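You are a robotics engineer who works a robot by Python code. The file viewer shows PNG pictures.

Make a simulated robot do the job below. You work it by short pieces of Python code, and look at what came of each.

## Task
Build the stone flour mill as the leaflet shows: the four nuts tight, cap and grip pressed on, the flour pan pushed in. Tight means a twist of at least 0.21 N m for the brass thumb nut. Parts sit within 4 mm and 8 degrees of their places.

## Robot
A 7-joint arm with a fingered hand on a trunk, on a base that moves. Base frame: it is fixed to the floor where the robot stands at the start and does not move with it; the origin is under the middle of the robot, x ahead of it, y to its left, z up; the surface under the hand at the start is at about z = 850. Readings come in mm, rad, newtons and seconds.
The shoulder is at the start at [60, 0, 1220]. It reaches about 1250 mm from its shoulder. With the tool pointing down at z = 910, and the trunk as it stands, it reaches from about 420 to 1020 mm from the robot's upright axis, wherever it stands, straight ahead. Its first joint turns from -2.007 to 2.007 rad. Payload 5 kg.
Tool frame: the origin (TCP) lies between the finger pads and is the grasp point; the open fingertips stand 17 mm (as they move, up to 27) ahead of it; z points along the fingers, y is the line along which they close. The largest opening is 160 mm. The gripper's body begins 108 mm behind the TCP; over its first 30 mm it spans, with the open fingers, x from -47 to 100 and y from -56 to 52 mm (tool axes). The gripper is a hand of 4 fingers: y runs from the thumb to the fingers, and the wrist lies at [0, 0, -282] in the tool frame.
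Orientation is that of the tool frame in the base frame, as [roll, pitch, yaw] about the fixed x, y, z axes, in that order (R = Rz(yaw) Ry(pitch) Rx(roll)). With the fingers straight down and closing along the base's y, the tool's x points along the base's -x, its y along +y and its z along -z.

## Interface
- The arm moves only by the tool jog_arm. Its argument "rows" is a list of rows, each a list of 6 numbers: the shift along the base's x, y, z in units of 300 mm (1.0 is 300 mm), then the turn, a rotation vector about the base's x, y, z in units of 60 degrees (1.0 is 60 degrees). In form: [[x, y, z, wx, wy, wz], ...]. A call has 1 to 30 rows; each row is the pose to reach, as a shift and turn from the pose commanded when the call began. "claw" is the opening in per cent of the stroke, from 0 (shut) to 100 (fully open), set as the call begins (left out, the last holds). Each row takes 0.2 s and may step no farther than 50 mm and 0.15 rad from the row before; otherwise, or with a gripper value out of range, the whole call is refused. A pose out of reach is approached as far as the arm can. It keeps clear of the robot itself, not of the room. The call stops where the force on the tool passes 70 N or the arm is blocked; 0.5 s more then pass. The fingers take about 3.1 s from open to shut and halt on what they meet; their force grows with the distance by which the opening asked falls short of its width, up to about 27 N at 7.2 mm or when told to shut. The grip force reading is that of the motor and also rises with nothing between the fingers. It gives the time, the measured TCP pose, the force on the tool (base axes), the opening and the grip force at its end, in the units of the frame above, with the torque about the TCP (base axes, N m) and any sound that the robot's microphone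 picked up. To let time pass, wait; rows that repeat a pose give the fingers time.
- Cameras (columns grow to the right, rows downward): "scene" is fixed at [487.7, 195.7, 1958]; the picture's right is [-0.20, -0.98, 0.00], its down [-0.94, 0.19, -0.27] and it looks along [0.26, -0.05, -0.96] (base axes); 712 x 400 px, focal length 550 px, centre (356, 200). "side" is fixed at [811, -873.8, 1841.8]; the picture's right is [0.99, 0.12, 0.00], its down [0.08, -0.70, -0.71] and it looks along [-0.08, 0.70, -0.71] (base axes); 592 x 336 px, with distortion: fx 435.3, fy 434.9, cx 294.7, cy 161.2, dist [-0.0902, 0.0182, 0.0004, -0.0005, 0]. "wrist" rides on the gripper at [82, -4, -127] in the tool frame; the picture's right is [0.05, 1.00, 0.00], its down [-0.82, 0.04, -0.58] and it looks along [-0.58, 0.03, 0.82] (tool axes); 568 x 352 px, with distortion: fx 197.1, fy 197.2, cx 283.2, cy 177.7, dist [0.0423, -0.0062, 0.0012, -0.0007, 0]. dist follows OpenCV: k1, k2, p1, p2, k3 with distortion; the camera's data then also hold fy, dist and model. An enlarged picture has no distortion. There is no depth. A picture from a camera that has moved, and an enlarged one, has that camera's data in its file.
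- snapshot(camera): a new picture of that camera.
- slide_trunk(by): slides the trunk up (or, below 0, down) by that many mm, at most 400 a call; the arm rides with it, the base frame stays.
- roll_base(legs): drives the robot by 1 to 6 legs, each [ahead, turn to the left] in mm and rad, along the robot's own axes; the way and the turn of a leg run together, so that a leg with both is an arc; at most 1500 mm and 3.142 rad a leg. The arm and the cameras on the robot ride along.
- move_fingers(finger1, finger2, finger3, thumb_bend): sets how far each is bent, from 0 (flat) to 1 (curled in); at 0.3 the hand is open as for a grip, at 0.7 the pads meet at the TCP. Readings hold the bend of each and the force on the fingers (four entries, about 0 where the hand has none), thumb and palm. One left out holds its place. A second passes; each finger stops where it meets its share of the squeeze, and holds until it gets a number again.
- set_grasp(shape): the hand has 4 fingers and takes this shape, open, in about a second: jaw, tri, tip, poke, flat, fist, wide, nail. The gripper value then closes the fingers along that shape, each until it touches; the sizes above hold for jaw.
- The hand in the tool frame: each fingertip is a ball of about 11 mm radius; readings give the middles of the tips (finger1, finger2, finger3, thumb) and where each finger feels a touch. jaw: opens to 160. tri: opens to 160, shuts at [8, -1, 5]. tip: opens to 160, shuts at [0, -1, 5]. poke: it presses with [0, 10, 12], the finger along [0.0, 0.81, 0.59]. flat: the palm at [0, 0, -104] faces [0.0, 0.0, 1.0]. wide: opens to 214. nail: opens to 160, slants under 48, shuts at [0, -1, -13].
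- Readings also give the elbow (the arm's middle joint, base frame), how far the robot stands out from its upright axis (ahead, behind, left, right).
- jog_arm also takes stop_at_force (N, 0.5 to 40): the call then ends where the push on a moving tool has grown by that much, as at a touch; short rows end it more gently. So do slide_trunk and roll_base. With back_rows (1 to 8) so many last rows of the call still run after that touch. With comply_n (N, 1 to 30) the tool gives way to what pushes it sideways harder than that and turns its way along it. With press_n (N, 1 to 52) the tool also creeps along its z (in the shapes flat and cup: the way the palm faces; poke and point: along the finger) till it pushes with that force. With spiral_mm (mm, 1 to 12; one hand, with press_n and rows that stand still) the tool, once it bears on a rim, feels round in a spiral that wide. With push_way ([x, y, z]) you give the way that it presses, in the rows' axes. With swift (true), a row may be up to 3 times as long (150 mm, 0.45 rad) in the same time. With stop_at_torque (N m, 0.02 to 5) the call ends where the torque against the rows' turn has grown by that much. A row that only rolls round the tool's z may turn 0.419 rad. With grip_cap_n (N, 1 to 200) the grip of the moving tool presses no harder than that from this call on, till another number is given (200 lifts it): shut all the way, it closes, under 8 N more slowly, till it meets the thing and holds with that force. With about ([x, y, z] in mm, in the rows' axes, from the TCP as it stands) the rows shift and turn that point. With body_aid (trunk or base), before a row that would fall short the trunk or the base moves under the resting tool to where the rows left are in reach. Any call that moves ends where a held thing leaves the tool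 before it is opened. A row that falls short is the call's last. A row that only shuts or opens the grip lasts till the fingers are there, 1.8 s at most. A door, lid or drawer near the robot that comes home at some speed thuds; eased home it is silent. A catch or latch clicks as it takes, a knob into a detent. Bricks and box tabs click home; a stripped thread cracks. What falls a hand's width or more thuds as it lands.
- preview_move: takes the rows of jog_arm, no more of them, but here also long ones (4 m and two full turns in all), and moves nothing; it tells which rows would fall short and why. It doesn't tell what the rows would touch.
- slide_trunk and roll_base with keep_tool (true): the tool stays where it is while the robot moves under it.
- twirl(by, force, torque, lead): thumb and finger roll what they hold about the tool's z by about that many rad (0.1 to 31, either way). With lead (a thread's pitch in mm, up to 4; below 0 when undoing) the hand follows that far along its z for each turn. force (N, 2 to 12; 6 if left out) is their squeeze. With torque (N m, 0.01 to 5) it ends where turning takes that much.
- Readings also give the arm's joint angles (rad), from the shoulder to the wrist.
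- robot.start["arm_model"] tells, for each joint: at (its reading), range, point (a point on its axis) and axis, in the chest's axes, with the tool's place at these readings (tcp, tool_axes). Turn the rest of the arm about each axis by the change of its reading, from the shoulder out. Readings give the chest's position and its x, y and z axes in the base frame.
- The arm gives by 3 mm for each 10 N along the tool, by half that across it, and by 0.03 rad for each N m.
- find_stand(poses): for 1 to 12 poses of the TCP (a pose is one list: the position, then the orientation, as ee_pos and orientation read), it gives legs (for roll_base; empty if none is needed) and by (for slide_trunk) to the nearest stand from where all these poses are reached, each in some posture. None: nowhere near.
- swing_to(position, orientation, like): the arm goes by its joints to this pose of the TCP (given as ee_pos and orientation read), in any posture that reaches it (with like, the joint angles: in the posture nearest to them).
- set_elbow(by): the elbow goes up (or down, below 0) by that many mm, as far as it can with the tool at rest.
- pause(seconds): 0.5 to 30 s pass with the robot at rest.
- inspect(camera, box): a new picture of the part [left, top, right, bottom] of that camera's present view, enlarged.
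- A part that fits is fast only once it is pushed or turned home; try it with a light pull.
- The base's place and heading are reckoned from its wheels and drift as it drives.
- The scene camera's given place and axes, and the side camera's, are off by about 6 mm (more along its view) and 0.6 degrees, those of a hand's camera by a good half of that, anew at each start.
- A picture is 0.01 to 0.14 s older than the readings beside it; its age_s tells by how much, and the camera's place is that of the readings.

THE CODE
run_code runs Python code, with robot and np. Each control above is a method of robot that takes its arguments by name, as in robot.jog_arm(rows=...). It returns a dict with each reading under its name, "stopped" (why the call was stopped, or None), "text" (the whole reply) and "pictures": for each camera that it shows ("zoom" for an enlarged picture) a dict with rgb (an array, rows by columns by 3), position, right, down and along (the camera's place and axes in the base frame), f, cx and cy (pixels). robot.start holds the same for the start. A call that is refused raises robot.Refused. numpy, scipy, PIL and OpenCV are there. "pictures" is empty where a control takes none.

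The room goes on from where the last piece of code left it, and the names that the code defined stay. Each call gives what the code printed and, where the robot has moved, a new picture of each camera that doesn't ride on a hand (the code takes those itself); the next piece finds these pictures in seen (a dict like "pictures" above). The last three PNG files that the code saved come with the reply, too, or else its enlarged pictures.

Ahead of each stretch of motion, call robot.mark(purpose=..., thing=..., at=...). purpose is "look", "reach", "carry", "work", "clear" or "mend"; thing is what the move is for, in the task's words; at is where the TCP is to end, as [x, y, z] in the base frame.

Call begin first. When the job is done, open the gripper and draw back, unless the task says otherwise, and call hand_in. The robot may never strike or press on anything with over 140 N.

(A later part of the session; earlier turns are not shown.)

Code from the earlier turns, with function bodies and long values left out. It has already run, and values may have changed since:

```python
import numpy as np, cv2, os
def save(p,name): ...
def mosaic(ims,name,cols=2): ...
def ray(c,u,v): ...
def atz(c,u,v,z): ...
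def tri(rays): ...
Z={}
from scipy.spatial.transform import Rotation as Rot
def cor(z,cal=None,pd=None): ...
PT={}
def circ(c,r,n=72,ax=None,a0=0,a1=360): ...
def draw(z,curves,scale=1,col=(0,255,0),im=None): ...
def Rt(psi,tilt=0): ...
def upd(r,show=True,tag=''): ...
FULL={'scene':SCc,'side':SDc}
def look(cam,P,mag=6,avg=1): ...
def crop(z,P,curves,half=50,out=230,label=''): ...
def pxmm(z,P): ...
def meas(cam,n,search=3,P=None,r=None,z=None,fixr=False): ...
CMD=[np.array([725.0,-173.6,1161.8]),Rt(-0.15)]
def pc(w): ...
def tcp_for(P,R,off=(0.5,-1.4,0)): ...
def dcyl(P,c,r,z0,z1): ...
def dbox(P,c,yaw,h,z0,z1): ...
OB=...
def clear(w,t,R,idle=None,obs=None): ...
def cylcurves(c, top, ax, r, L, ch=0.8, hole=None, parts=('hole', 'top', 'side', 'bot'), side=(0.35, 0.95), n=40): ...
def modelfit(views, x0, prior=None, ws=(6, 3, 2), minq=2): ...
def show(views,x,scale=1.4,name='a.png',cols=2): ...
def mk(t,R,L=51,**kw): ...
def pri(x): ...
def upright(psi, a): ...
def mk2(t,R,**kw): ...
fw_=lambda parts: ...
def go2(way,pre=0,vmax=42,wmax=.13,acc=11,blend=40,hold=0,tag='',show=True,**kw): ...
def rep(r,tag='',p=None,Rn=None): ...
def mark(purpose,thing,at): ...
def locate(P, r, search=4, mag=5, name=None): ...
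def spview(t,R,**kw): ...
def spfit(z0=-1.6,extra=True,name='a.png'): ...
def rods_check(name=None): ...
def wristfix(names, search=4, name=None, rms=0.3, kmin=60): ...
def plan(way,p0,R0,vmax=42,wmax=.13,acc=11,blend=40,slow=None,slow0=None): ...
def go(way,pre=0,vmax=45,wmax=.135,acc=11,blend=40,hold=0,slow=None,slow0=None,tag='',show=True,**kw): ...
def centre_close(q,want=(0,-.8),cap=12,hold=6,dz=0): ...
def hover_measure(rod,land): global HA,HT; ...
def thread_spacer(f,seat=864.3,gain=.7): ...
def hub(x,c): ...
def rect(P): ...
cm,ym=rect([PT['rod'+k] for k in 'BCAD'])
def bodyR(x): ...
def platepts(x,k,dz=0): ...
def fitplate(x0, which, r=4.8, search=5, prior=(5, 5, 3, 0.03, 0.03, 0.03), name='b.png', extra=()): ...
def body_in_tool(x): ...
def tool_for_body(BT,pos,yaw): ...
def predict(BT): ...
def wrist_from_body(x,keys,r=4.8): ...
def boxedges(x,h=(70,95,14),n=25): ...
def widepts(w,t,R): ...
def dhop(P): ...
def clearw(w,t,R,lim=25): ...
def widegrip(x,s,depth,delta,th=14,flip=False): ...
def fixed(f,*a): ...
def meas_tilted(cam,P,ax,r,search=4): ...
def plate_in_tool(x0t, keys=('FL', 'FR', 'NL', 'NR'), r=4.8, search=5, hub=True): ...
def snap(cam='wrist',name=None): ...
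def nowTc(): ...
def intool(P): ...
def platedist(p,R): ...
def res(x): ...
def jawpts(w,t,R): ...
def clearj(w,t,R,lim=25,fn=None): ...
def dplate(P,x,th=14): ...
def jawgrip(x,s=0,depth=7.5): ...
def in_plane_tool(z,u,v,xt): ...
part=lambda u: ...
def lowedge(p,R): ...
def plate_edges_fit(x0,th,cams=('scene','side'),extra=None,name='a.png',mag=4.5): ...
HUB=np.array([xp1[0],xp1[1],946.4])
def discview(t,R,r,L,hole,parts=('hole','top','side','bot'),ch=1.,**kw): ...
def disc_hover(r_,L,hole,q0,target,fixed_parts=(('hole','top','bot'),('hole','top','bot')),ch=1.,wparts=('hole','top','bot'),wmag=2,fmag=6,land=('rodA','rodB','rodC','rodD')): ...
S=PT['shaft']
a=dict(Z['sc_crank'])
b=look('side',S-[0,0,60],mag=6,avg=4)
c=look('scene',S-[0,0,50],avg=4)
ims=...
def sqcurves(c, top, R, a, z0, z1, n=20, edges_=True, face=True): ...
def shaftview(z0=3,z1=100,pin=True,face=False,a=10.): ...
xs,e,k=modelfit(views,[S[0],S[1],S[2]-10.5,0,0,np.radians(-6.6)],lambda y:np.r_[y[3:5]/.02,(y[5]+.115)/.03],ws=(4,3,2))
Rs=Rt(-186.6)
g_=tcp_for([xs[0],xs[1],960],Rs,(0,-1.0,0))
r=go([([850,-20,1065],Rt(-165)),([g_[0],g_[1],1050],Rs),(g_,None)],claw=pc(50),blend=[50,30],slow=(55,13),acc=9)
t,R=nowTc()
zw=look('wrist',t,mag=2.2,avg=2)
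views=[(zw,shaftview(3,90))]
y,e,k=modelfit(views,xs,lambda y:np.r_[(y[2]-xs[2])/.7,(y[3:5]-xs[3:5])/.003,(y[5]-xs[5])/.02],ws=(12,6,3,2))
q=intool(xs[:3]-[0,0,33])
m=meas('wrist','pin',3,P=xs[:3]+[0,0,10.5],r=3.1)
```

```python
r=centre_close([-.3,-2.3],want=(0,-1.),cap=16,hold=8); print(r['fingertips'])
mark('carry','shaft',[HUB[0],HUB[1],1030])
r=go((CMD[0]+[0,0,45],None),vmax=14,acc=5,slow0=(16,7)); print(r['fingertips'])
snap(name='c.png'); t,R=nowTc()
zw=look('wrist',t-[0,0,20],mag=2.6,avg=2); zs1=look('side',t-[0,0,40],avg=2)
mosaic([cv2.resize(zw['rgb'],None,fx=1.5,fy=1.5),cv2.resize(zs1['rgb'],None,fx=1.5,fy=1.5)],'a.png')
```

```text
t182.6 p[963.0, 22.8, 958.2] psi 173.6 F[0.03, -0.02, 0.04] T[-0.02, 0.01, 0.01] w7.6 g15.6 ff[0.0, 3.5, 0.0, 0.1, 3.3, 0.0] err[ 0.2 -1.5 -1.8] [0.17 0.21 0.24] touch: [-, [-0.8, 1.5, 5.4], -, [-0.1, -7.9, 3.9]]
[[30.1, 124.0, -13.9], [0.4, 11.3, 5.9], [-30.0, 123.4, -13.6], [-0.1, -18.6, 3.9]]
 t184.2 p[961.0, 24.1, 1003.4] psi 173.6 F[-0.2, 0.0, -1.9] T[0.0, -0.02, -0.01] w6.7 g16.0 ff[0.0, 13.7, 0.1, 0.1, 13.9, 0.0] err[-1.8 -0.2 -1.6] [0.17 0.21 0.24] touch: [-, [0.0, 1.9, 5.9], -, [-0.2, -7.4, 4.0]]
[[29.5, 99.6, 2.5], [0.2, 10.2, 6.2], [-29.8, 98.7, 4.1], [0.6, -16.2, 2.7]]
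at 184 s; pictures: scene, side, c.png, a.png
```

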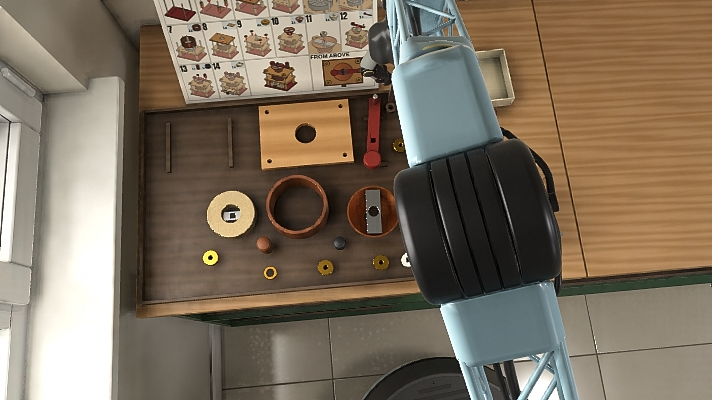

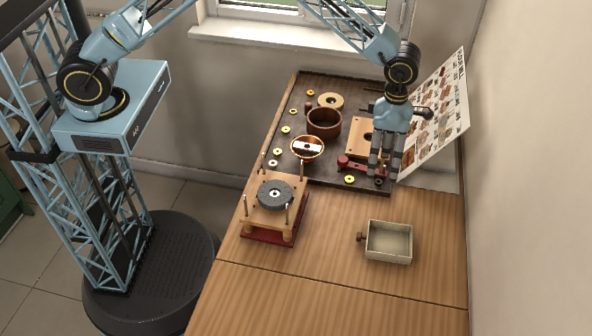

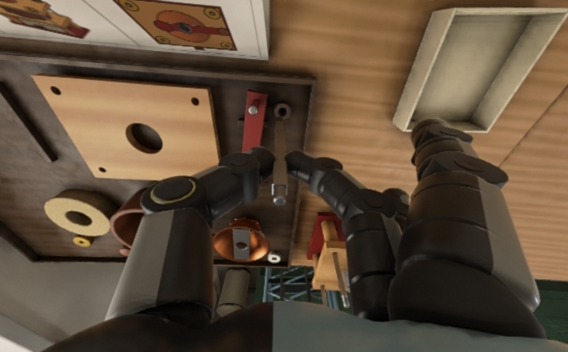

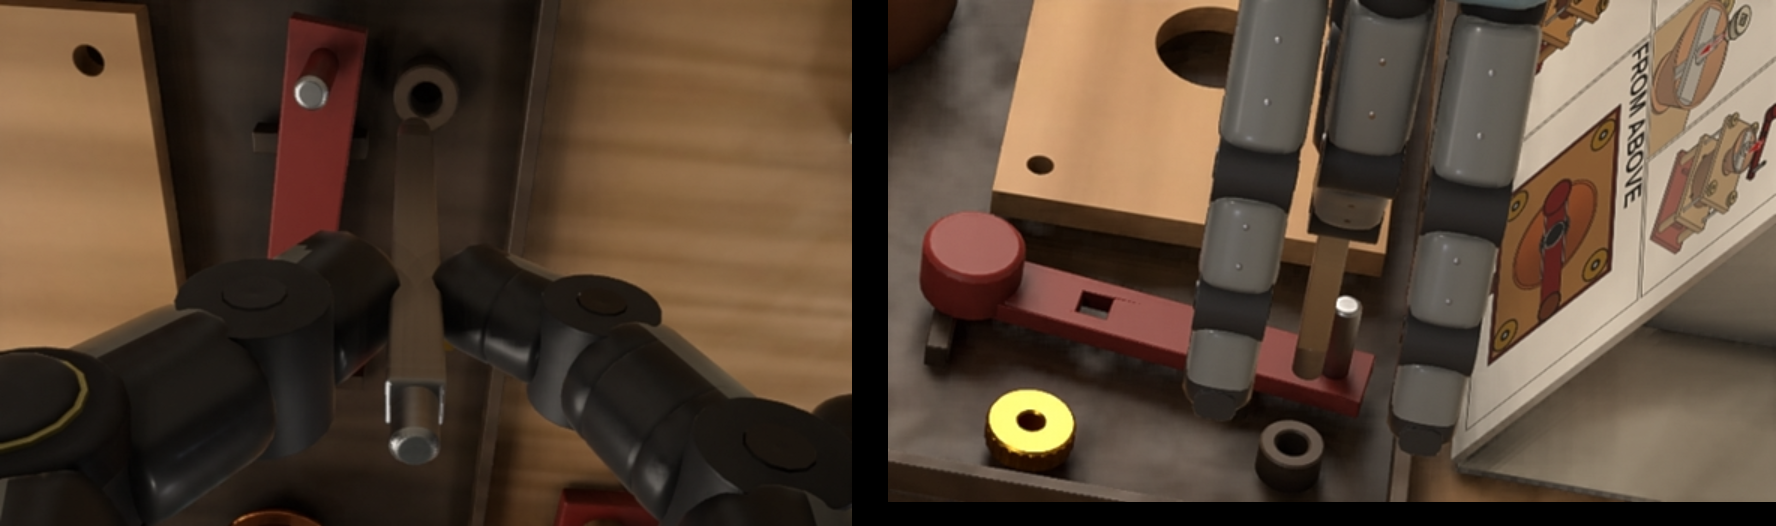

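```python
g=wristfix(['p2FR','p2FL','p2NL','p2C','bear'],rms=.36,kmin=55); t,R=nowTc()
def shaftfull(z0,z1,top=True,foot=True,L=None):
    def f(x,c):
        Rb=bodyR(x); LL=x[6] if L is None else L
        out=sqcurves(c,x[:3],Rb,10,z0,z1,30,face=False)
        if top: out+=cylcurves(c,x[:3]+Rb[:,2]*10.5,-Rb[:,2],4,10,ch=1.,parts=('top',),n=40)
        if foot: out+=cylcurves(c,x[:3]-Rb[:,2]*(LL-14),-Rb[:,2],5,14,ch=1.,parts=('bot',),n=30)
        return out
    return f
def both(fa,fb): return lambda x,c: fa(x,c)+fb(x,c)
zw=look('wrist',t-[0,0,20],mag=2.6,avg=3)
x0=np.array([*(t+R@[-.3,-2.5,-29.3]),0,0,np.radians(-6.6),127])
views=[(zw,both(shaftfull(2,22,True,False),shaftfull(48,108,False,True))),(zs1,shaftfull(62,108,False,True))]
pri=lambda y:np.r_[(R.T@(y[:3]-t)-[-.3,-2.5,-29.3])/[1,2,.7],y[3:5]/.05,(y[5]+.115)/.02,(y[6]-127)/4]
xh,e,k=modelfit(views,x0,pri,ws=(12,8,4,2)); print(R.T@(xh[:3]-t),np.degrees(xh[3:6]),xh[6],e,k)
show(views,xh,1.5)
SL=xh[6]; BT=body_in_tool(xh); print('foot in tool',BT[0]-BT[1][:,2]*SL)
```

```text
wrist p2FR [-0.46  1.04] r 4.93 e 0.02 k 72
wrist p2FL [-0.53  1.28] r 4.91 e 0.22 k 72
wrist p2NL [-0.73  1.28] r 4.91 e 0.23 k 72
wrist p2C [-0.59  1.11] r 22.76 e 0.23 k 72
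wrist bear [-1.73  0.63] r 14.20 e 0.29 k 68
fix from ['p2FR', 'p2FL', 'p2NL', 'p2C', 'bear'] [ 0.22 -0.74 -0.61] [ 0.02 -0.03 -0.03] cost 0.5 true-cmd [-0.34 -0.93 -1.11]
[ -0.36  -1.45 -29.02] [ 1.27 -0.5  -6.07] 128.48361464756113 0.25951140315451177 220
foot in tool [ 1.02 -4.05 99.43]
at 184 s; pictures: a.png
```

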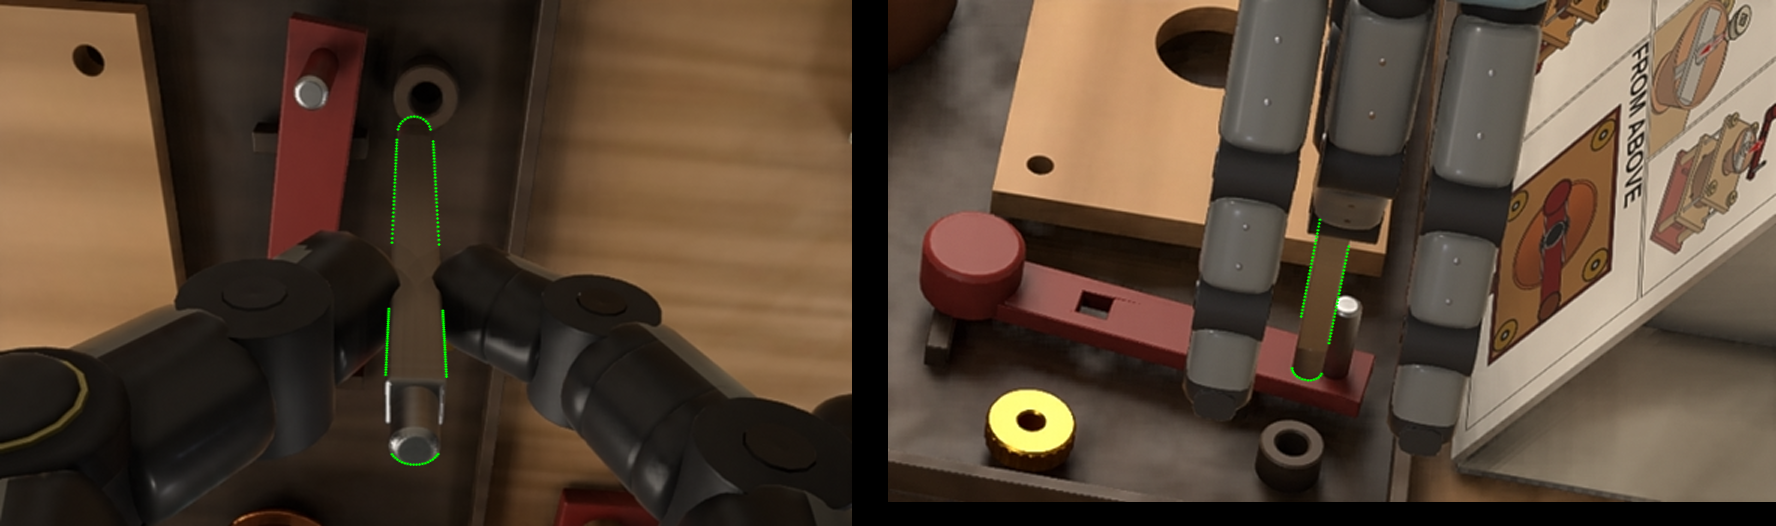

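```python
hov,Rh=tool_for_body(BT,HUB+[0,0,6+SL],ym); print(hov)
r=go([(CMD[0]+[-10,-10,50],None),([820,-135,1085],Rh),([hov[0],hov[1],1080],None),(hov,None)],vmax=35,acc=8,blend=[25,70,22],slow=(14,8))
def shaft_hover():
    global BT,xh
    snap(name='c.png'); g=wristfix(['rodA','rodB','rodC','rodD'],rms=.37,kmin=58); t,R=nowTc()
    x0=np.r_[predict(BT),SL]
    zw=look('wrist',t-[0,0,30],mag=2.6,avg=3); zs1=look('side',t-[0,0,70],avg=2); zc=look('scene',t-[0,0,60],avg=2)
    views=[(zw,both(shaftfull(2,22,True,False),shaftfull(48,108,False,True))),(zs1,shaftfull(75,108,False,True)),(zc,shaftfull(70,108,False,False))]
    pri=lambda y:np.r_[(y[:3]-x0[:3])/[1,1,.7],(y[3:5]-x0[3:5])/.03,(y[5]-x0[5])/.02,(y[6]-SL)/.3]
    xh,e,k=modelfit(views,x0,pri,ws=(8,4,2)); BT=body_in_tool(xh)
    f=xh[:3]-bodyR(xh)[:,2]*SL-HUB; print('foot-hub',f,'tilt',np.degrees(xh[3:6]),'e %.2f'%e,k,'foot in tool',BT[0]-BT[1][:,2]*SL)
    hubc=[circ(HUB,6.2,30)]
    mosaic([draw(z,f_(xh,cor(z))+hubc,1.2) for z,f_ in views],'a.png',2)
    return f
if not r['stopped']: f=shaft_hover()
```

```text
[ 670.52 -124.26 1051.89]
 t187.8 p[670.2, -124.3, 1051.3] psi 172.1 F[0.3, 0.2, -1.4] T[0.02, -0.05, 0.01] w6.7 g15.6 ff[0.0, 13.8, 0.0, 0.0, 13.8, 0.0] err[-0.3 -0.  -0.6] [-0.13  0.44  0.04] touch: [-, [-0.2, 3.2, 5.9], -, [0.1, -6.9, 4.1]]
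wrist rodA [3.29 3.64] r 4.14 e 0.25 k 19
wrist rodB [1.59 1.21] r 2.98 e 0.17 k 72
wrist rodC [1.87 1.04] r 2.98 e 0.20 k 65
wrist rodD [-5.45  0.73] r 4.21 e 0.38 k 18
fix from ['rodB', 'rodC'] [-1.73 -1.01 -0.13] [-0.01  0.   -0.08] cost 1.2 true-cmd [-1.48 -0.52 -1.35]
foot-hub [-2.03 -0.11  4.87] tilt [ 0.3   0.47 -7.64] e 0.55 224 foot in tool [ 1.22 -4.62 99.19]
at 188 s; pictures: scene, side, c.png, a.png
```

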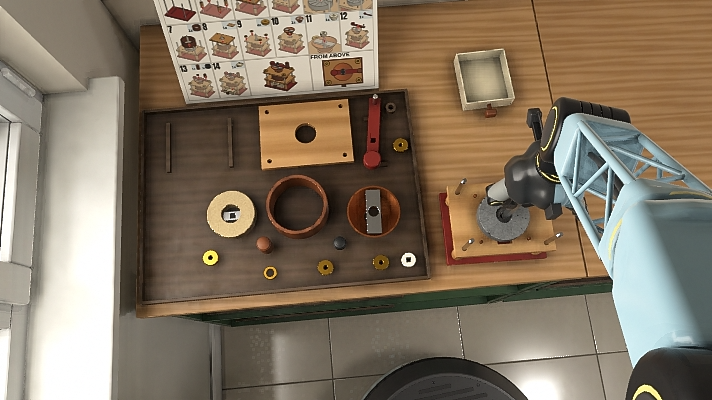

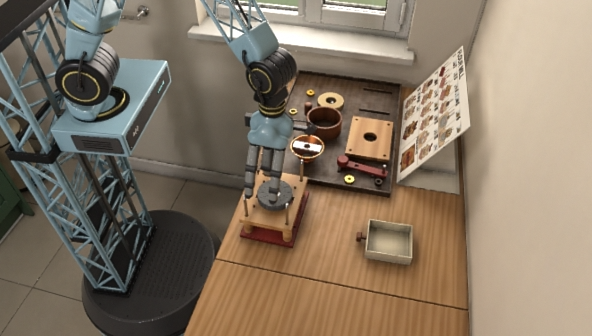

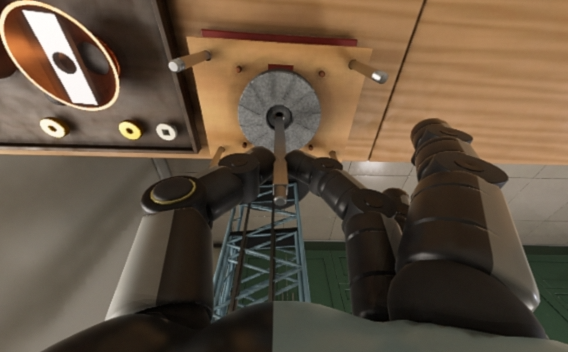

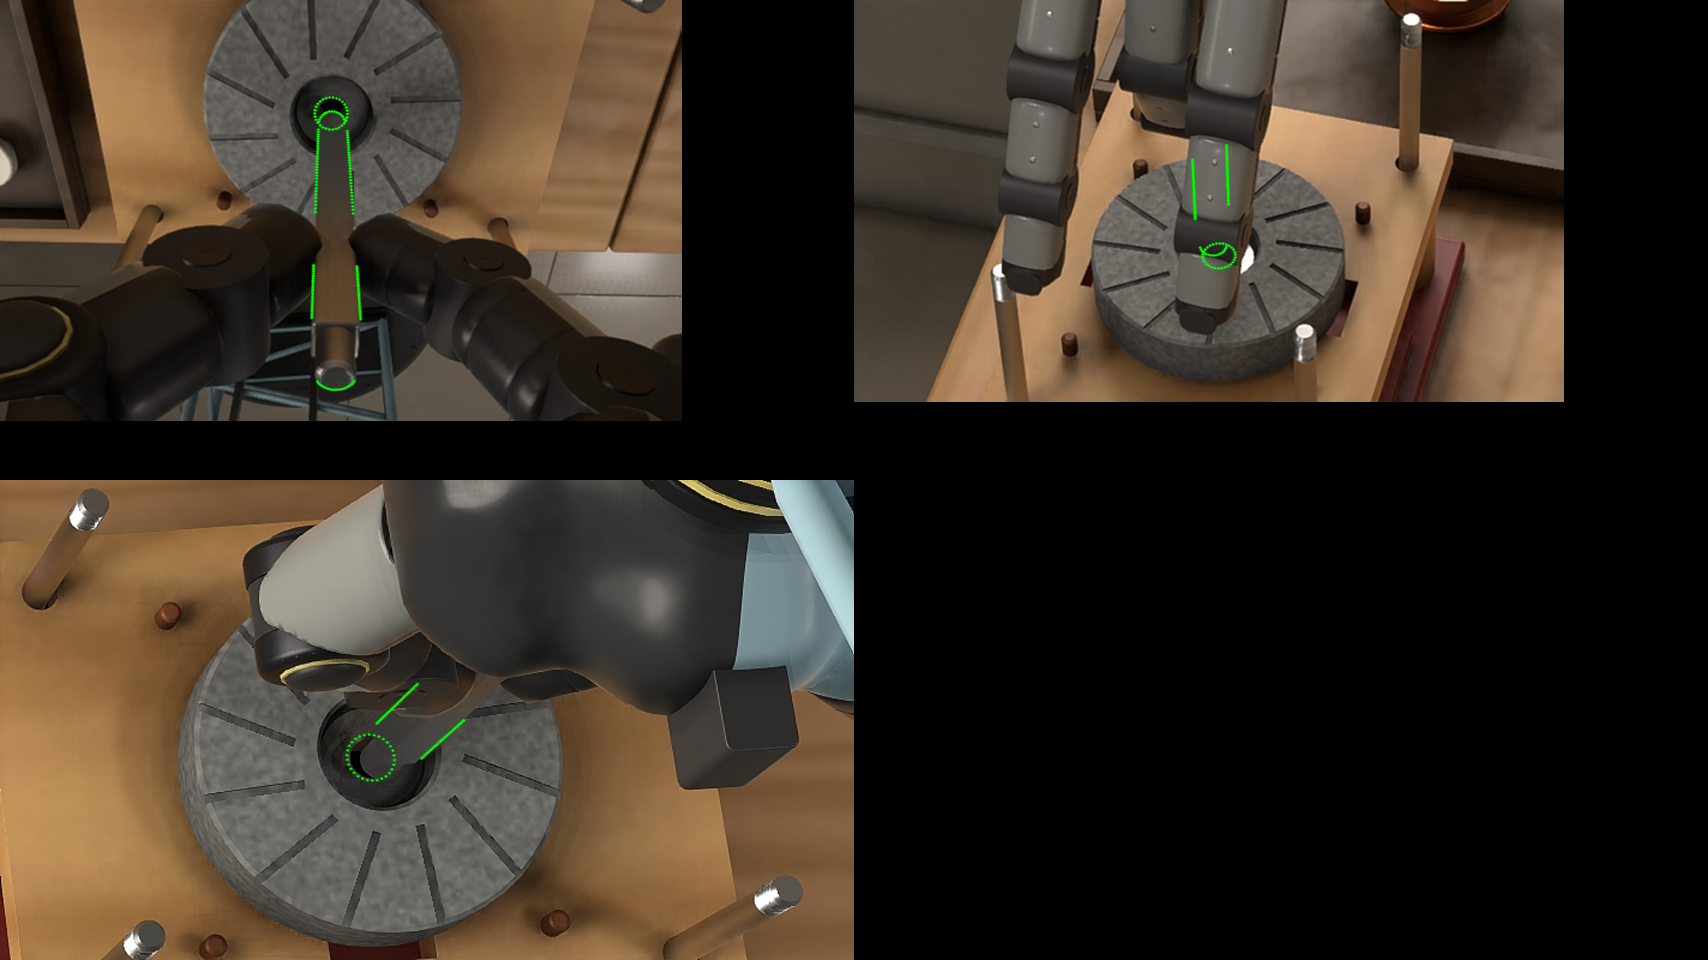

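```python
def boost(z,g=.55):
    z=dict(z); z['rgb']=(255*(z['rgb']/255.)**g).astype(np.uint8); z.pop('_g',None); return z
t,R=nowTc(); x0=np.r_[xh[:6],SL]
zw=boost(look('wrist',t-[0,0,30],mag=2.6,avg=3)); zf=boost(look('wrist',HUB,avg=6)); zc=boost(look('scene',HUB,avg=6))
views=[(zw,both(shaftfull(2,22,True,False),shaftfull(48,108,False,False))),(zf,shaftfull(80,110,False,True)),(zc,shaftfull(95,112,False,True))]
pri=lambda y:np.r_[(y[:3]-x0[:3])/[1,1,.7],(y[3:5]-x0[3:5])/.03,(y[5]-x0[5])/.02,(y[6]-SL)/.3]
xh,e,k=modelfit(views,x0,pri,ws=(5,3,2)); f=xh[:3]-bodyR(xh)[:,2]*SL-HUB; print(f,np.degrees(xh[3:6]),e,k)
mosaic([crop(z,HUB+[0,0,4],f_(xh,cor(z))+[circ(HUB,6.2,30),circ(HUB,13.2,40)],half=20*pxmm(z,HUB),out=600) for z,f_ in views[1:]],'a.png')
```

```text
[-2.14 -0.16  4.98] [ 0.27  0.54 -8.06] 0.4992128015498387 277
at 188 s; pictures: a.png
```

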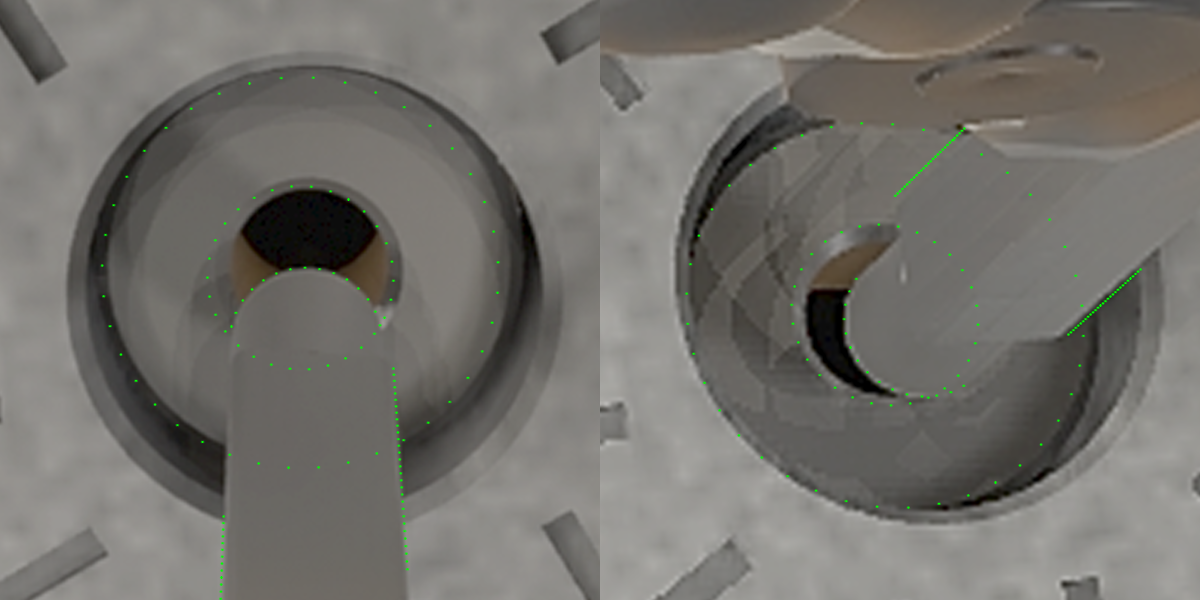

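```python
foot_t=R.T@(f+HUB-t)
R2=Rot.from_rotvec(-.7*np.r_[xh[3:5],0]).as_matrix()@CMD[1]
p=CMD[0]+CMD[1]@foot_t-R2@foot_t-[f[0]+.1,f[1],0]
r=go([(p+[0,0,-1],R2),(p+[0,0,-25],None)],vmax=3,acc=2,blend=.8,stop_at_force=3)
snap(); t,R=nowTc(); zf=boost(look('wrist',HUB,avg=3)); zc=boost(look('scene',HUB,avg=3)); mosaic([zf,zc],'a.png')
```

```text
t190.3 p[672.9, -125.5, 1030.4] psi 172.1 F[-0.4, -0.1, -1.0] T[-0.01, 0.01, 0.04] w7.0 g15.7 ff[0.1, 14.8, 0.0, 0.0, 14.8, 0.0] err[ 1.  -1.7  3.5] [0.12 0.41 0.04] STOP: stopped in row 10: the force on the tool changed by as much as was asked; the commanded pose now lies on the row's line, as far along as the tool got touch: [-, [-0.7, 2.7, 5.1], -, [-0.1, -6.9, 4.0]] | stopped in row 10: the force on the tool changed by as much as was asked; the commanded pose now lies on the row's line, as far along as the tool got
at 190 s; pictures: scene, side, a.png
```

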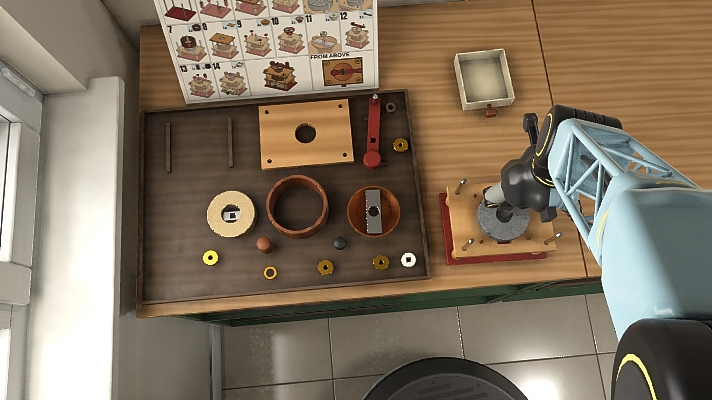

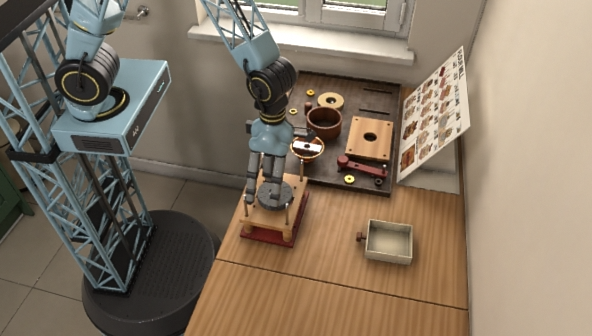

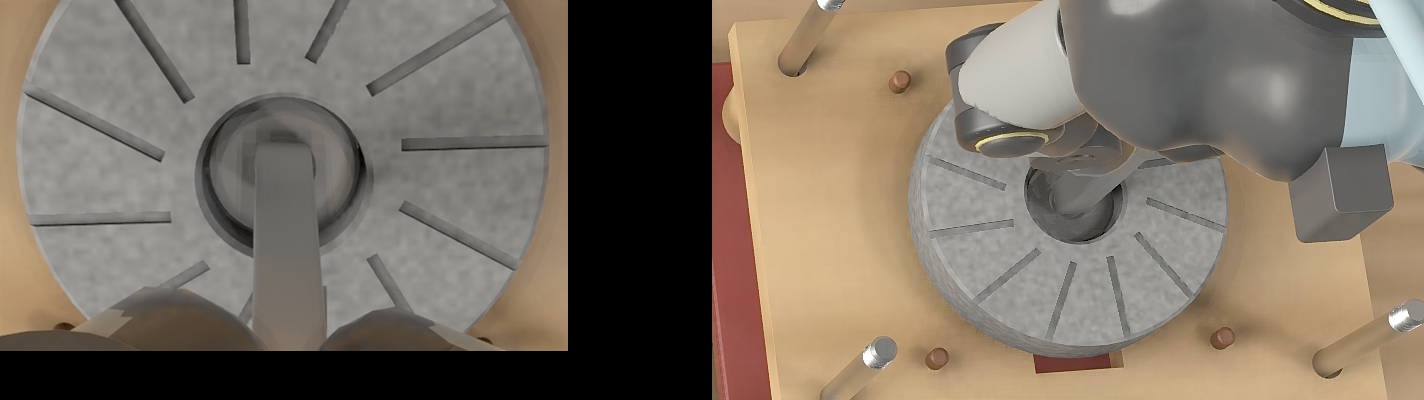

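```python
mark('clear','shaft',CMD[0]+[0,0,75])
r=go([(CMD[0]+[0,0,72],None)],pre=4,claw=pc(50),acc=10,slow0=(10,8))
W_=PT['wash']
mark('reach','brass washer',[W_[0],W_[1],870])
r=robot.set_grasp(shape='nail'); upd(r,False); print(r['fingertips'])
r=go([([670,100,1100],None),([W_[0],W_[1]-10,1030],Rt(-200)),([W_[0],W_[1],965],Rt(-205))],claw=pc(36),blend=[60,45],acc=9,slow=(10,12))
print(r['fingertips'],r['bend'],r['joint angles'],[l for l in r['text'].split('\n') if 'allow' in l])
snap(name='c.png'); t,R=nowTc()
a=look('side',t+[0,0,20],mag=5); b=look('wrist',t,mag=2.5); c=look('side',[HUB[0],HUB[1],1010],mag=5); d=look('scene',[HUB[0],HUB[1],1000],mag=5)
tips=[t+R@np.array(p) for p in r['fingertips']]
mosaic([draw(a,[tips]),draw(b,[tips]),c,d],'a.png')
```

```text
t194.0 p[672.4, -124.5, 1103.4] psi 172.1 F[0.3, 0.1, 0.0] T[0.0, 0.01, -0.01] w50.5 g0.1 ff[0.0, 0.0, 0.0, 0.0, 0.0, 0.0] err[-0.5  1.   1. ] [0.1  0.29 0.04] 
[[30.6, 124.4, -14.8], [-0.4, 88.6, 7.5], [-30.0, 123.4, -15.1], [0.1, -89.0, 6.2]]
 t198.6 p[667.4, 335.2, 964.1] psi 155.0 F[0.3, -0.1, 0.1] T[0.01, 0.02, 0.04] w34.7 g0.1 ff[0.1, 0.0, 0.0, 0.1, 0.0, 0.0] err[ 0.9  0.2 -0.9] [0.23 0.27 0.02] 
[[30.3, 123.4, -12.5], [0.0, 27.6, -11.7], [-29.7, 124.0, -14.3], [-0.2, -30.4, -13.8]] [0.02, 0.66, 0.02, 0.51] [-0.838, 0.613, -0.305, 1.979, 0.323, 0.597, 2.321] ["joints allow a turn about the tool's z of: [1.396, -6.283]"]
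at 199 s; pictures: scene, side, c.png, a.png
```

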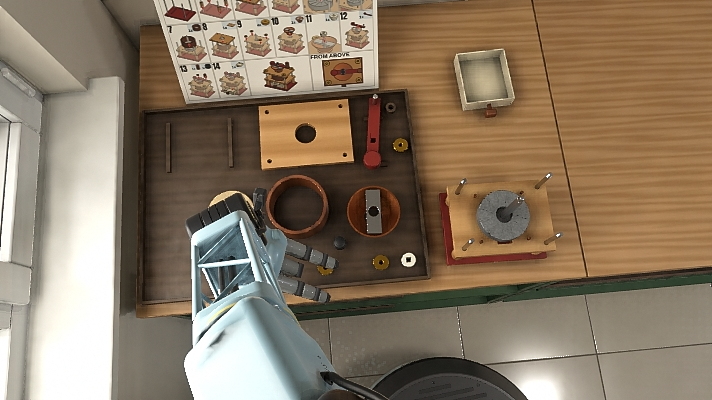

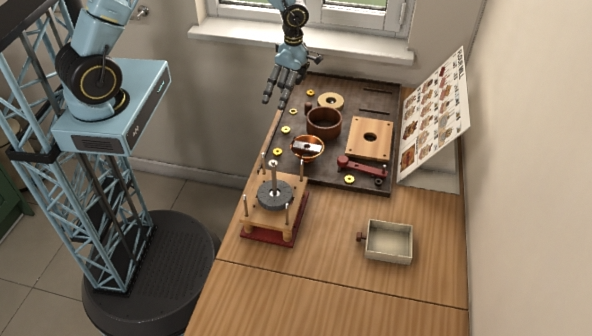

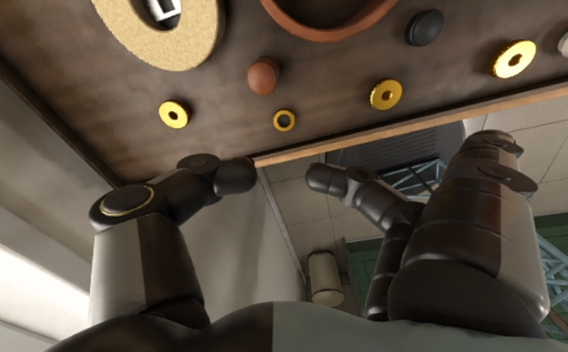

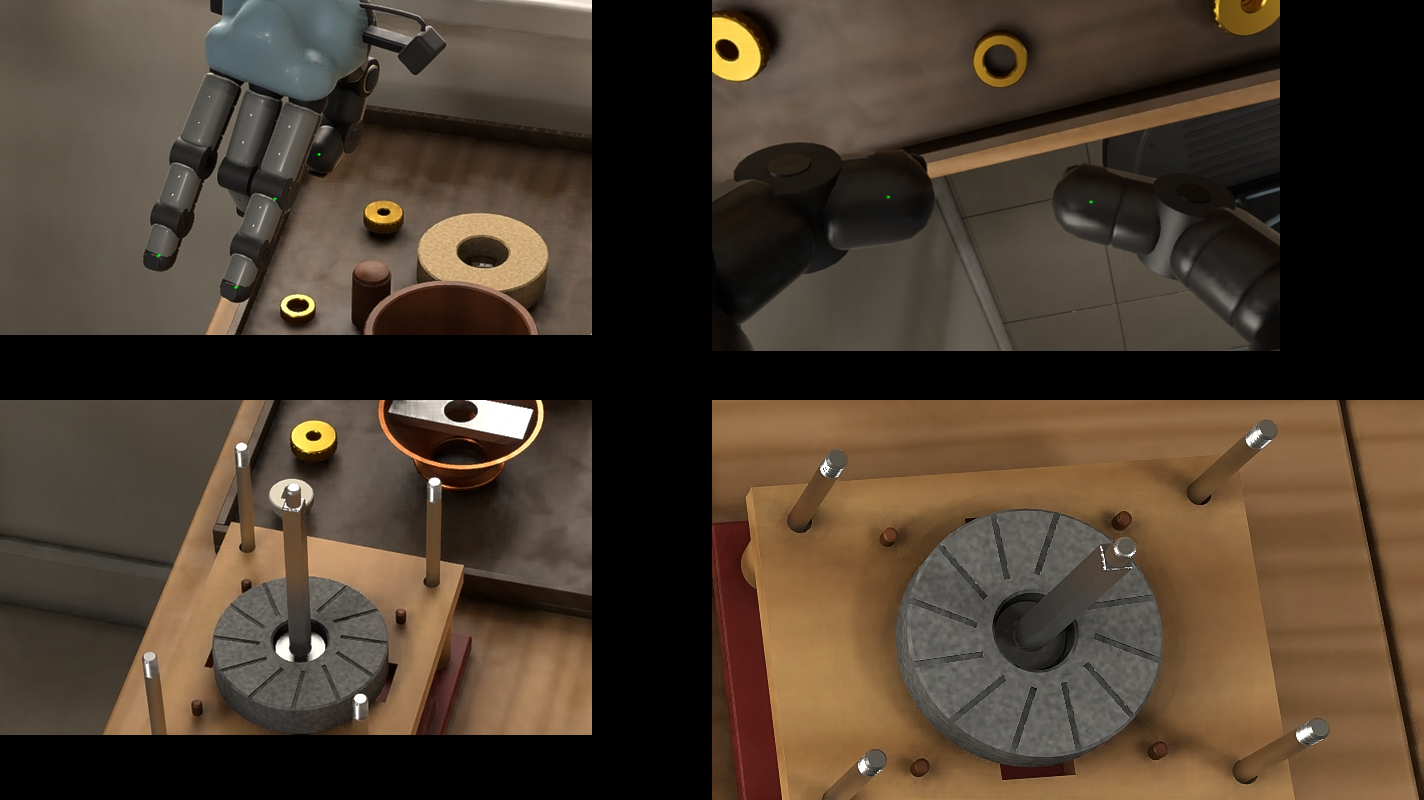

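```python
for nm,uv,xt in [('thumb dip',(78,165),13),('f2 dip',(480,194),12)]: print(nm,in_plane_tool(b,*uv,xt))
fw=FULL['wrist']; print('thumb mid',in_plane_tool(fw,122,198,15))
g=wristfix(['nut1','nut2','nut3','wash','run'],rms=.35)
# tray rim from the scene camera
ra=tri([ray(cor(Z['sc_small2']),631,313),ray(cor(Z['sd_hop']),71,287)])[0]; rb=tri([ray(cor(Z['sc_p1']),20,23),ray(cor(Z['sd_p1']),470,72)])[0]; print(ra,rb)
e1=atz(cor(Z['sc_small']),200,386,ra[2]); e1i=atz(cor(Z['sc_small']),200,372,ra[2]); print(e1,e1i)
TY=-6.6; Qt=Rot.from_euler('z',TY,degrees=True).as_matrix(); ext=Qt.T@(rb-ra); print(ext,Qt.T@(e1-ra),Qt.T@(e1i-ra),Qt.T@(PT['wash']-ra))
def nailpts(w,t,R):
    d=(w-35)/2
    ch=[([(0,-36,-108),(0,-66-d*.4,-58),(0,-54-d*.8,-21),(0,-30.4-d,-13.5)],12.5),([(0,38,-110),(0,68+d*.4,-56),(0,51+d*.8,-20),(0,27.6+d,-11.7)],11.5)]+[([(x,38,-110),(x,80,-66),(x,108,-36),(x,124,-13.5)],11.5) for x in(30,-30)]
    out=[]
    for k,(c,r_) in enumerate(ch):
        c=np.array(c,float)
        for a,b in zip(c[:-1],c[1:]):
            for s in np.linspace(0,1,8): out.append([*(t+R@(a+s*(b-a))),r_,k])
    W=widepts(200,t,R); return np.vstack([out,W[W[:,4]>3]])
OB.pop('floor',None)
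OB['rimF']=fixed(dbox,ra+Qt@[3,ext[1]/2,0],TY,(3,ext[1]/2),850,float(ra[2])); OB['rimR']=fixed(dbox,ra+Qt@[ext[0]/2,3,0],TY,(ext[0]/2,3),850,float(ra[2]))
OB['rimB']=fixed(dbox,ra+Qt@[ext[0]-3,ext[1]/2,0],TY,(3,ext[1]/2),850,float(ra[2]))
for n in('nut1','nut2','nut3','nut4'): OB[n]=fixed(dcyl,PT[n].copy(),15,858,PT[n][2]+.5)
OB['grip']=fixed(dcyl,PT['grip'].copy(),13,858,906); OB['bear']=fixed(dcyl,PT['bear'].copy(),14,858,PT['bear'][2]); OB.pop('shaft')
capP=atz(cor(Z['sc_small']),595,96,875); OB['cap']=fixed(dcyl,capP.copy(),13,858,877); print('cap',capP)
for psi in list(range(-250,-170,6))+list(range(-16,26,6)):
    R_=Rt(psi); print(psi,clearj(35,np.array([W_[0],W_[1],861.])-R_@[0,-1.4,0],R_,8,nailpts))
```

```text
thumb dip [ 13.   -52.92 -20.66]
f2 dip [ 12.    50.13 -23.46]
thumb mid [ 15.   -74.37 -58.  ]
wrist nut1 [-1.34  0.27] r 4.52 e 0.24 k 60
wrist nut2 [-1.3  -0.18] r 4.54 e 0.28 k 61
wrist nut3 [-1.55 -0.8 ] r 4.43 e 0.23 k 61
wrist wash [-1.66  0.34] r 8.40 e 0.02 k 71
fix from ['nut1', 'nut2', 'nut3', 'wash'] [ 1.19 -0.16 -0.63] [ 0.07 -0.02 -0.03] cost 2.3 true-cmd [-0.19  1.34 -0.9 ]
[590.7   27.74 871.51] [1063.    545.67  871.77]
[628.84 332.73 871.51] [633.3  331.99 871.51]
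[409.64 568.79   0.26] [  2.83 307.36   0.  ] [  7.35 307.13   0.  ] [ 40.   313.97  -5.02]
cap [696.02 188.27 875.  ]
-250 {'rimF': (-7.4, 1), 'grip': (-6.0, 0)}
-244 {'rimF': (-6.6, 1), 'grip': (-0.9, 0)}
-238 {'rimF': (-5.6, 1), 'grip': (3.9, 0)}
-232 {'rimF': (-4.4, 1)}
-226 {'rimF': (-2.8, 1)}
-220 {'rimF': (-6.5, 2)}
-214 {'rimF': (-7.3, 2), 'nut2': (6.1, 2)}
-208 {'rimF': (4.9, 2), 'nut2': (-2.4, 2)}
-202 {'nut2': (-6.9, 2)}
-196 {'rimF': (-1.0, 3), 'nut2': (-5.8, 2)}
-190 {'rimF': (-8.5, 3), 'nut2': (1.3, 2), 'cap': (3.8, 2)}
-184 {'rimF': (-1.3, 3), 'nut2': (2.5, 3), 'cap': (-3.2, 2)}
-178 {'nut2': (-5.2, 3), 'cap': (-1.5, 2)}
-172 {'ring': (0.7, 2), 'nut2': (-7.1, 3), 'cap': (7.6, 2)}
-16 {'nut1': (-10.7, 3)}
-10 {'rimF': (0.4, 2), 'nut1': (-10.7, 3)}
-4 {'rimF': (-8.5, 2), 'nut1': (-7.7, 3)}
2 {'rimF': (-2.6, 2), 'nut1': (4.1, 3)}
8 {}
14 {'rimF': (6.7, 3)}
20 {'rimF': (-5.9, 3)}
at 199 s; pictures: 709_zoom.png, 710_zoom.png, 711_zoom.png
```

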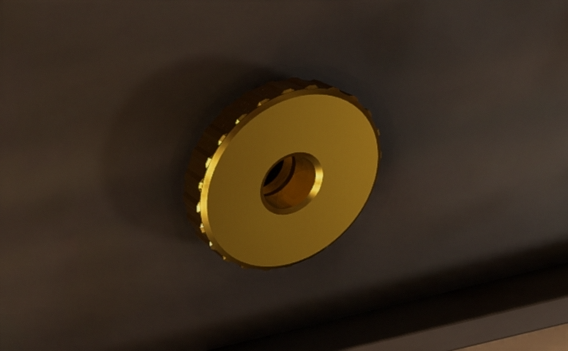

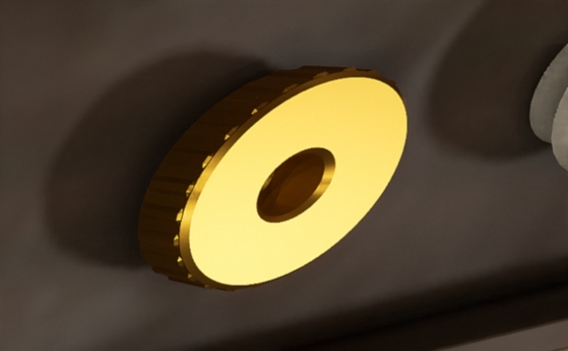

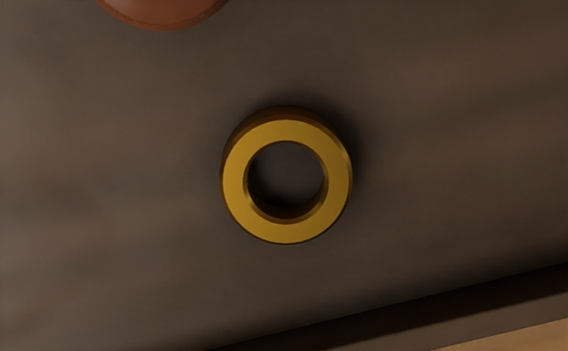

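```python
Rw=Rt(10)
way=[([W_[0],W_[1],950],Rt(-100)),(tcp_for([W_[0],W_[1],932],Rw,(0,-1.4,0)),Rw)]
r=go(way,vmax=45,wmax=.3,acc=14,blend=5,swift=True)
r=go((CMD[0]+[0,0,-60],None),vmax=20,acc=7)
print(r['fingertips'],r['joint angles'])
snap(name='c.png'); g=wristfix(['nut1','nut2','nut3','wash','run'],rms=.35); t,R=nowTc()
m=meas('wrist','wash',3); q=intool(m['x'][:3]); print(q,m['x'][3],m['e'],'TCP',t)
save(look('wrist',t,mag=3),'a.png')
```

```text
t202.0 p[665.5, 336.7, 931.1] psi 10.3 F[-0.2, 0.5, -0.1] T[-0.02, 0.03, 0.01] w35.5 g0.0 ff[0.1, 0.1, 0.0, 0.0, 0.1, 0.0] err[-0.8  0.3 -0.9] [-0.08 -0.42  0.35] 
 t203.5 p[663.9, 338.1, 872.0] psi 9.9 F[0.3, 0.2, 0.0] T[0.02, 0.02, 0.0] w35.5 g0.0 ff[0.0, 0.0, 0.0, 0.1, 0.1, 0.1] err[-2.4  1.7  0. ] [-0.13 -0.43 -0.05] 
[[30.3, 123.4, -12.5], [0.0, 27.6, -11.7], [-30.4, 125.0, -15.1], [0.5, -30.2, -14.3]] [-0.194, 0.824, 0.515, 1.977, -0.787, 0.545, -0.48]
wrist nut1 [-0.89  0.94] r 4.28 e 0.25 k 66
wrist nut2 [-1.03  0.06] r 4.44 e 0.27 k 62
wrist wash [-0.76  0.73] r 8.43 e 0.22 k 71
wrist run [-0.14  0.98] r 19.03 e 0.23 k 57
fix from ['nut1', 'nut2', 'wash'] [ 1.32 -0.56 -0.59] [ 0.04 -0.02  0.03] cost 1.7 true-cmd [-1.4  -0.08 -0.72]
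[-1.56 -1.49  4.8 ] 8.395306392707697 0.04578844414906459 TCP [664.87 336.34 871.28]
at 203 s; pictures: scene, side, c.png, a.png
```

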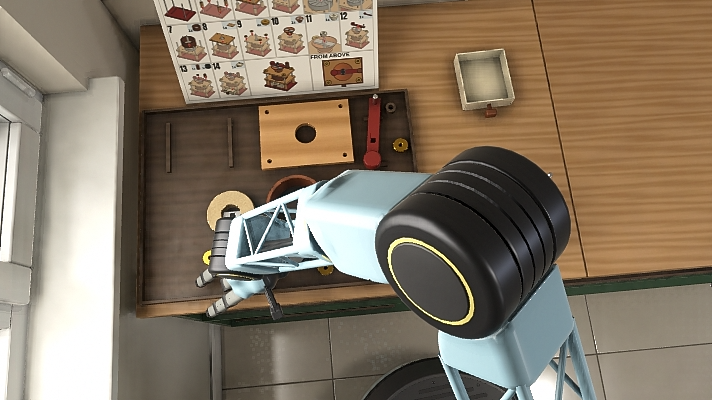

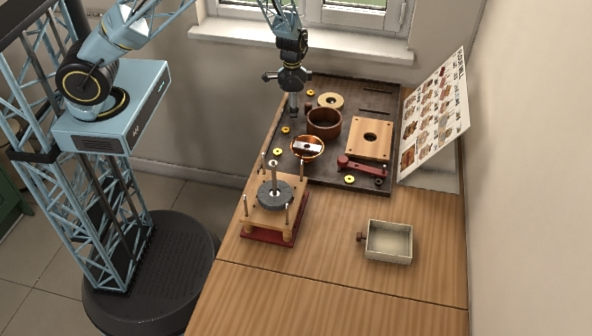

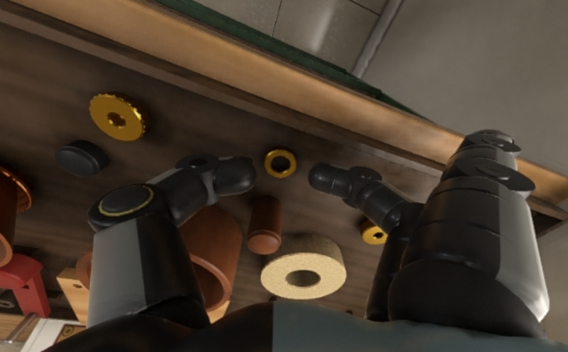

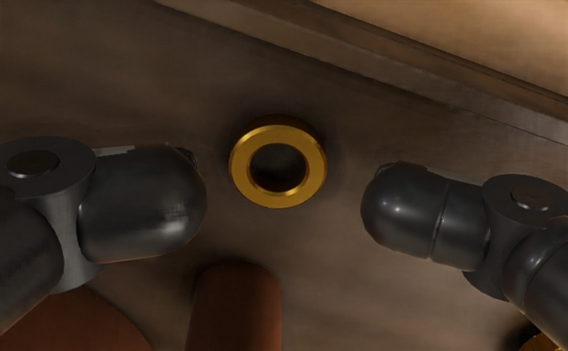

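```python
p=CMD[0]+CMD[1]@[q[0],0,0]
r=go([(p+[0,0,-3],None),(p+[0,0,-16],None)],vmax=3,acc=2,blend=1,stop_at_force=2.5)
print(r['fingertips'])
snap(); t,R=nowTc(); m=meas('wrist','wash',3); print(intool(m['x'][:3]),t); save(look('wrist',t+[0,0,8],mag=3.5),'a.png')
```

```text
t205.7 p[667.1, 337.3, 855.5] psi 9.9 F[-0.1, -0.3, 1.0] T[0.01, 0.0, 0.0] w36.2 g0.1 ff[0.0, 0.8, 0.0, 0.0, 0.4, 0.1] err[-0.7  0.6 -0.5] [-0.08 -0.42 -0.05] STOP: stopped in row 7: the force on the tool changed by as much as was asked; the commanded pose now lies on the row's line, as far along as the tool got touch: [-, [5.9, 22.1, -1.2], -, [-0.6, -31.2, -0.8]] | stopped in row 7: the force on the tool changed by as much as was asked; the commanded pose now lies on the row's line, as far along as the tool got
[[30.3, 123.4, -12.5], [0.0, 27.6, -11.7], [-30.4, 125.0, -15.1], [0.5, -30.2, -14.3]]
[ 1.61 -1.83 -9.64] [666.54 337.76 856.85]
at 206 s; pictures: scene, side, a.png
```

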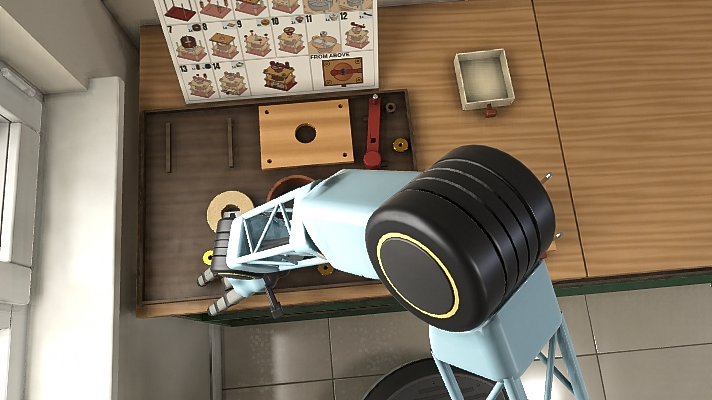

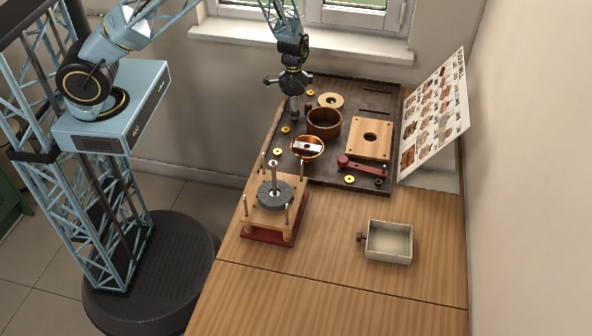

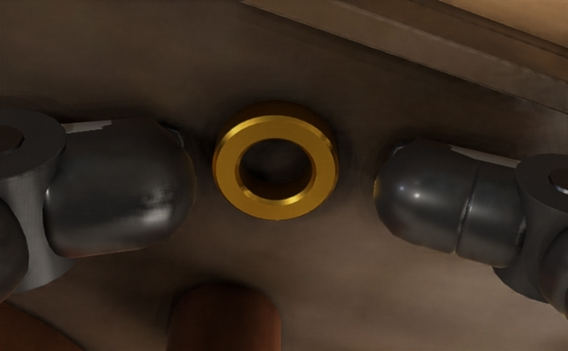

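```python
r=go((CMD[0]+CMD[1]@[1.1,0,0],None),hold=5,claw=0,grip_cap_n=5,press_n=3); print(r['fingertips'])
mark('carry','brass washer',[HUB[0],HUB[1],975])
r=go((CMD[0]+[0,0,32],None),vmax=8,acc=6); print(r['fingertips'])
snap(name='c.png'); t,R=nowTc(); mosaic([look('wrist',t+[0,0,8],mag=3.5),look('side',t+[0,0,8])],'a.png')
```

```text
t207.4 p[666.0, 338.1, 857.3] psi 10.1 F[0.02, 0.13, 3.06] T[0.35, 0.0, 0.03] w18.3 g4.8 ff[0.3, 2.9, 2.7, 0.0, 3.6, 0.0] err[-0.   1.   1.8] [ 0.24 -0.48  0.06] touch: [[30.3, 109.7, 6.9], [-1.1, 9.9, -8.3], [-30.0, 117.4, -0.3], [0.6, -14.8, -8.2]]
[[29.7, 109.2, -3.2], [0.0, 17.5, -12.7], [-30.1, 117.4, -9.3], [-0.1, -24.7, -14.1]]
 t208.8 p[667.0, 337.2, 888.2] psi 10.1 F[-0.3, 0.0, -0.5] T[0.02, -0.03, 0.03] w15.9 g5.1 ff[0.1, 4.1, 0.1, 0.0, 4.2, 0.0] err[ 1.  -0.9 -1.1] [-0.21 -0.33  0.12] touch: [-, [-1.5, 10.3, -3.5], -, [0.6, -14.0, -3.1]]
[[29.7, 105.6, -0.1], [0.0, 16.9, -12.2], [-30.1, 99.7, 1.7], [-0.3, -22.9, -14.9]]
at 209 s; pictures: scene, side, c.png, a.png
```

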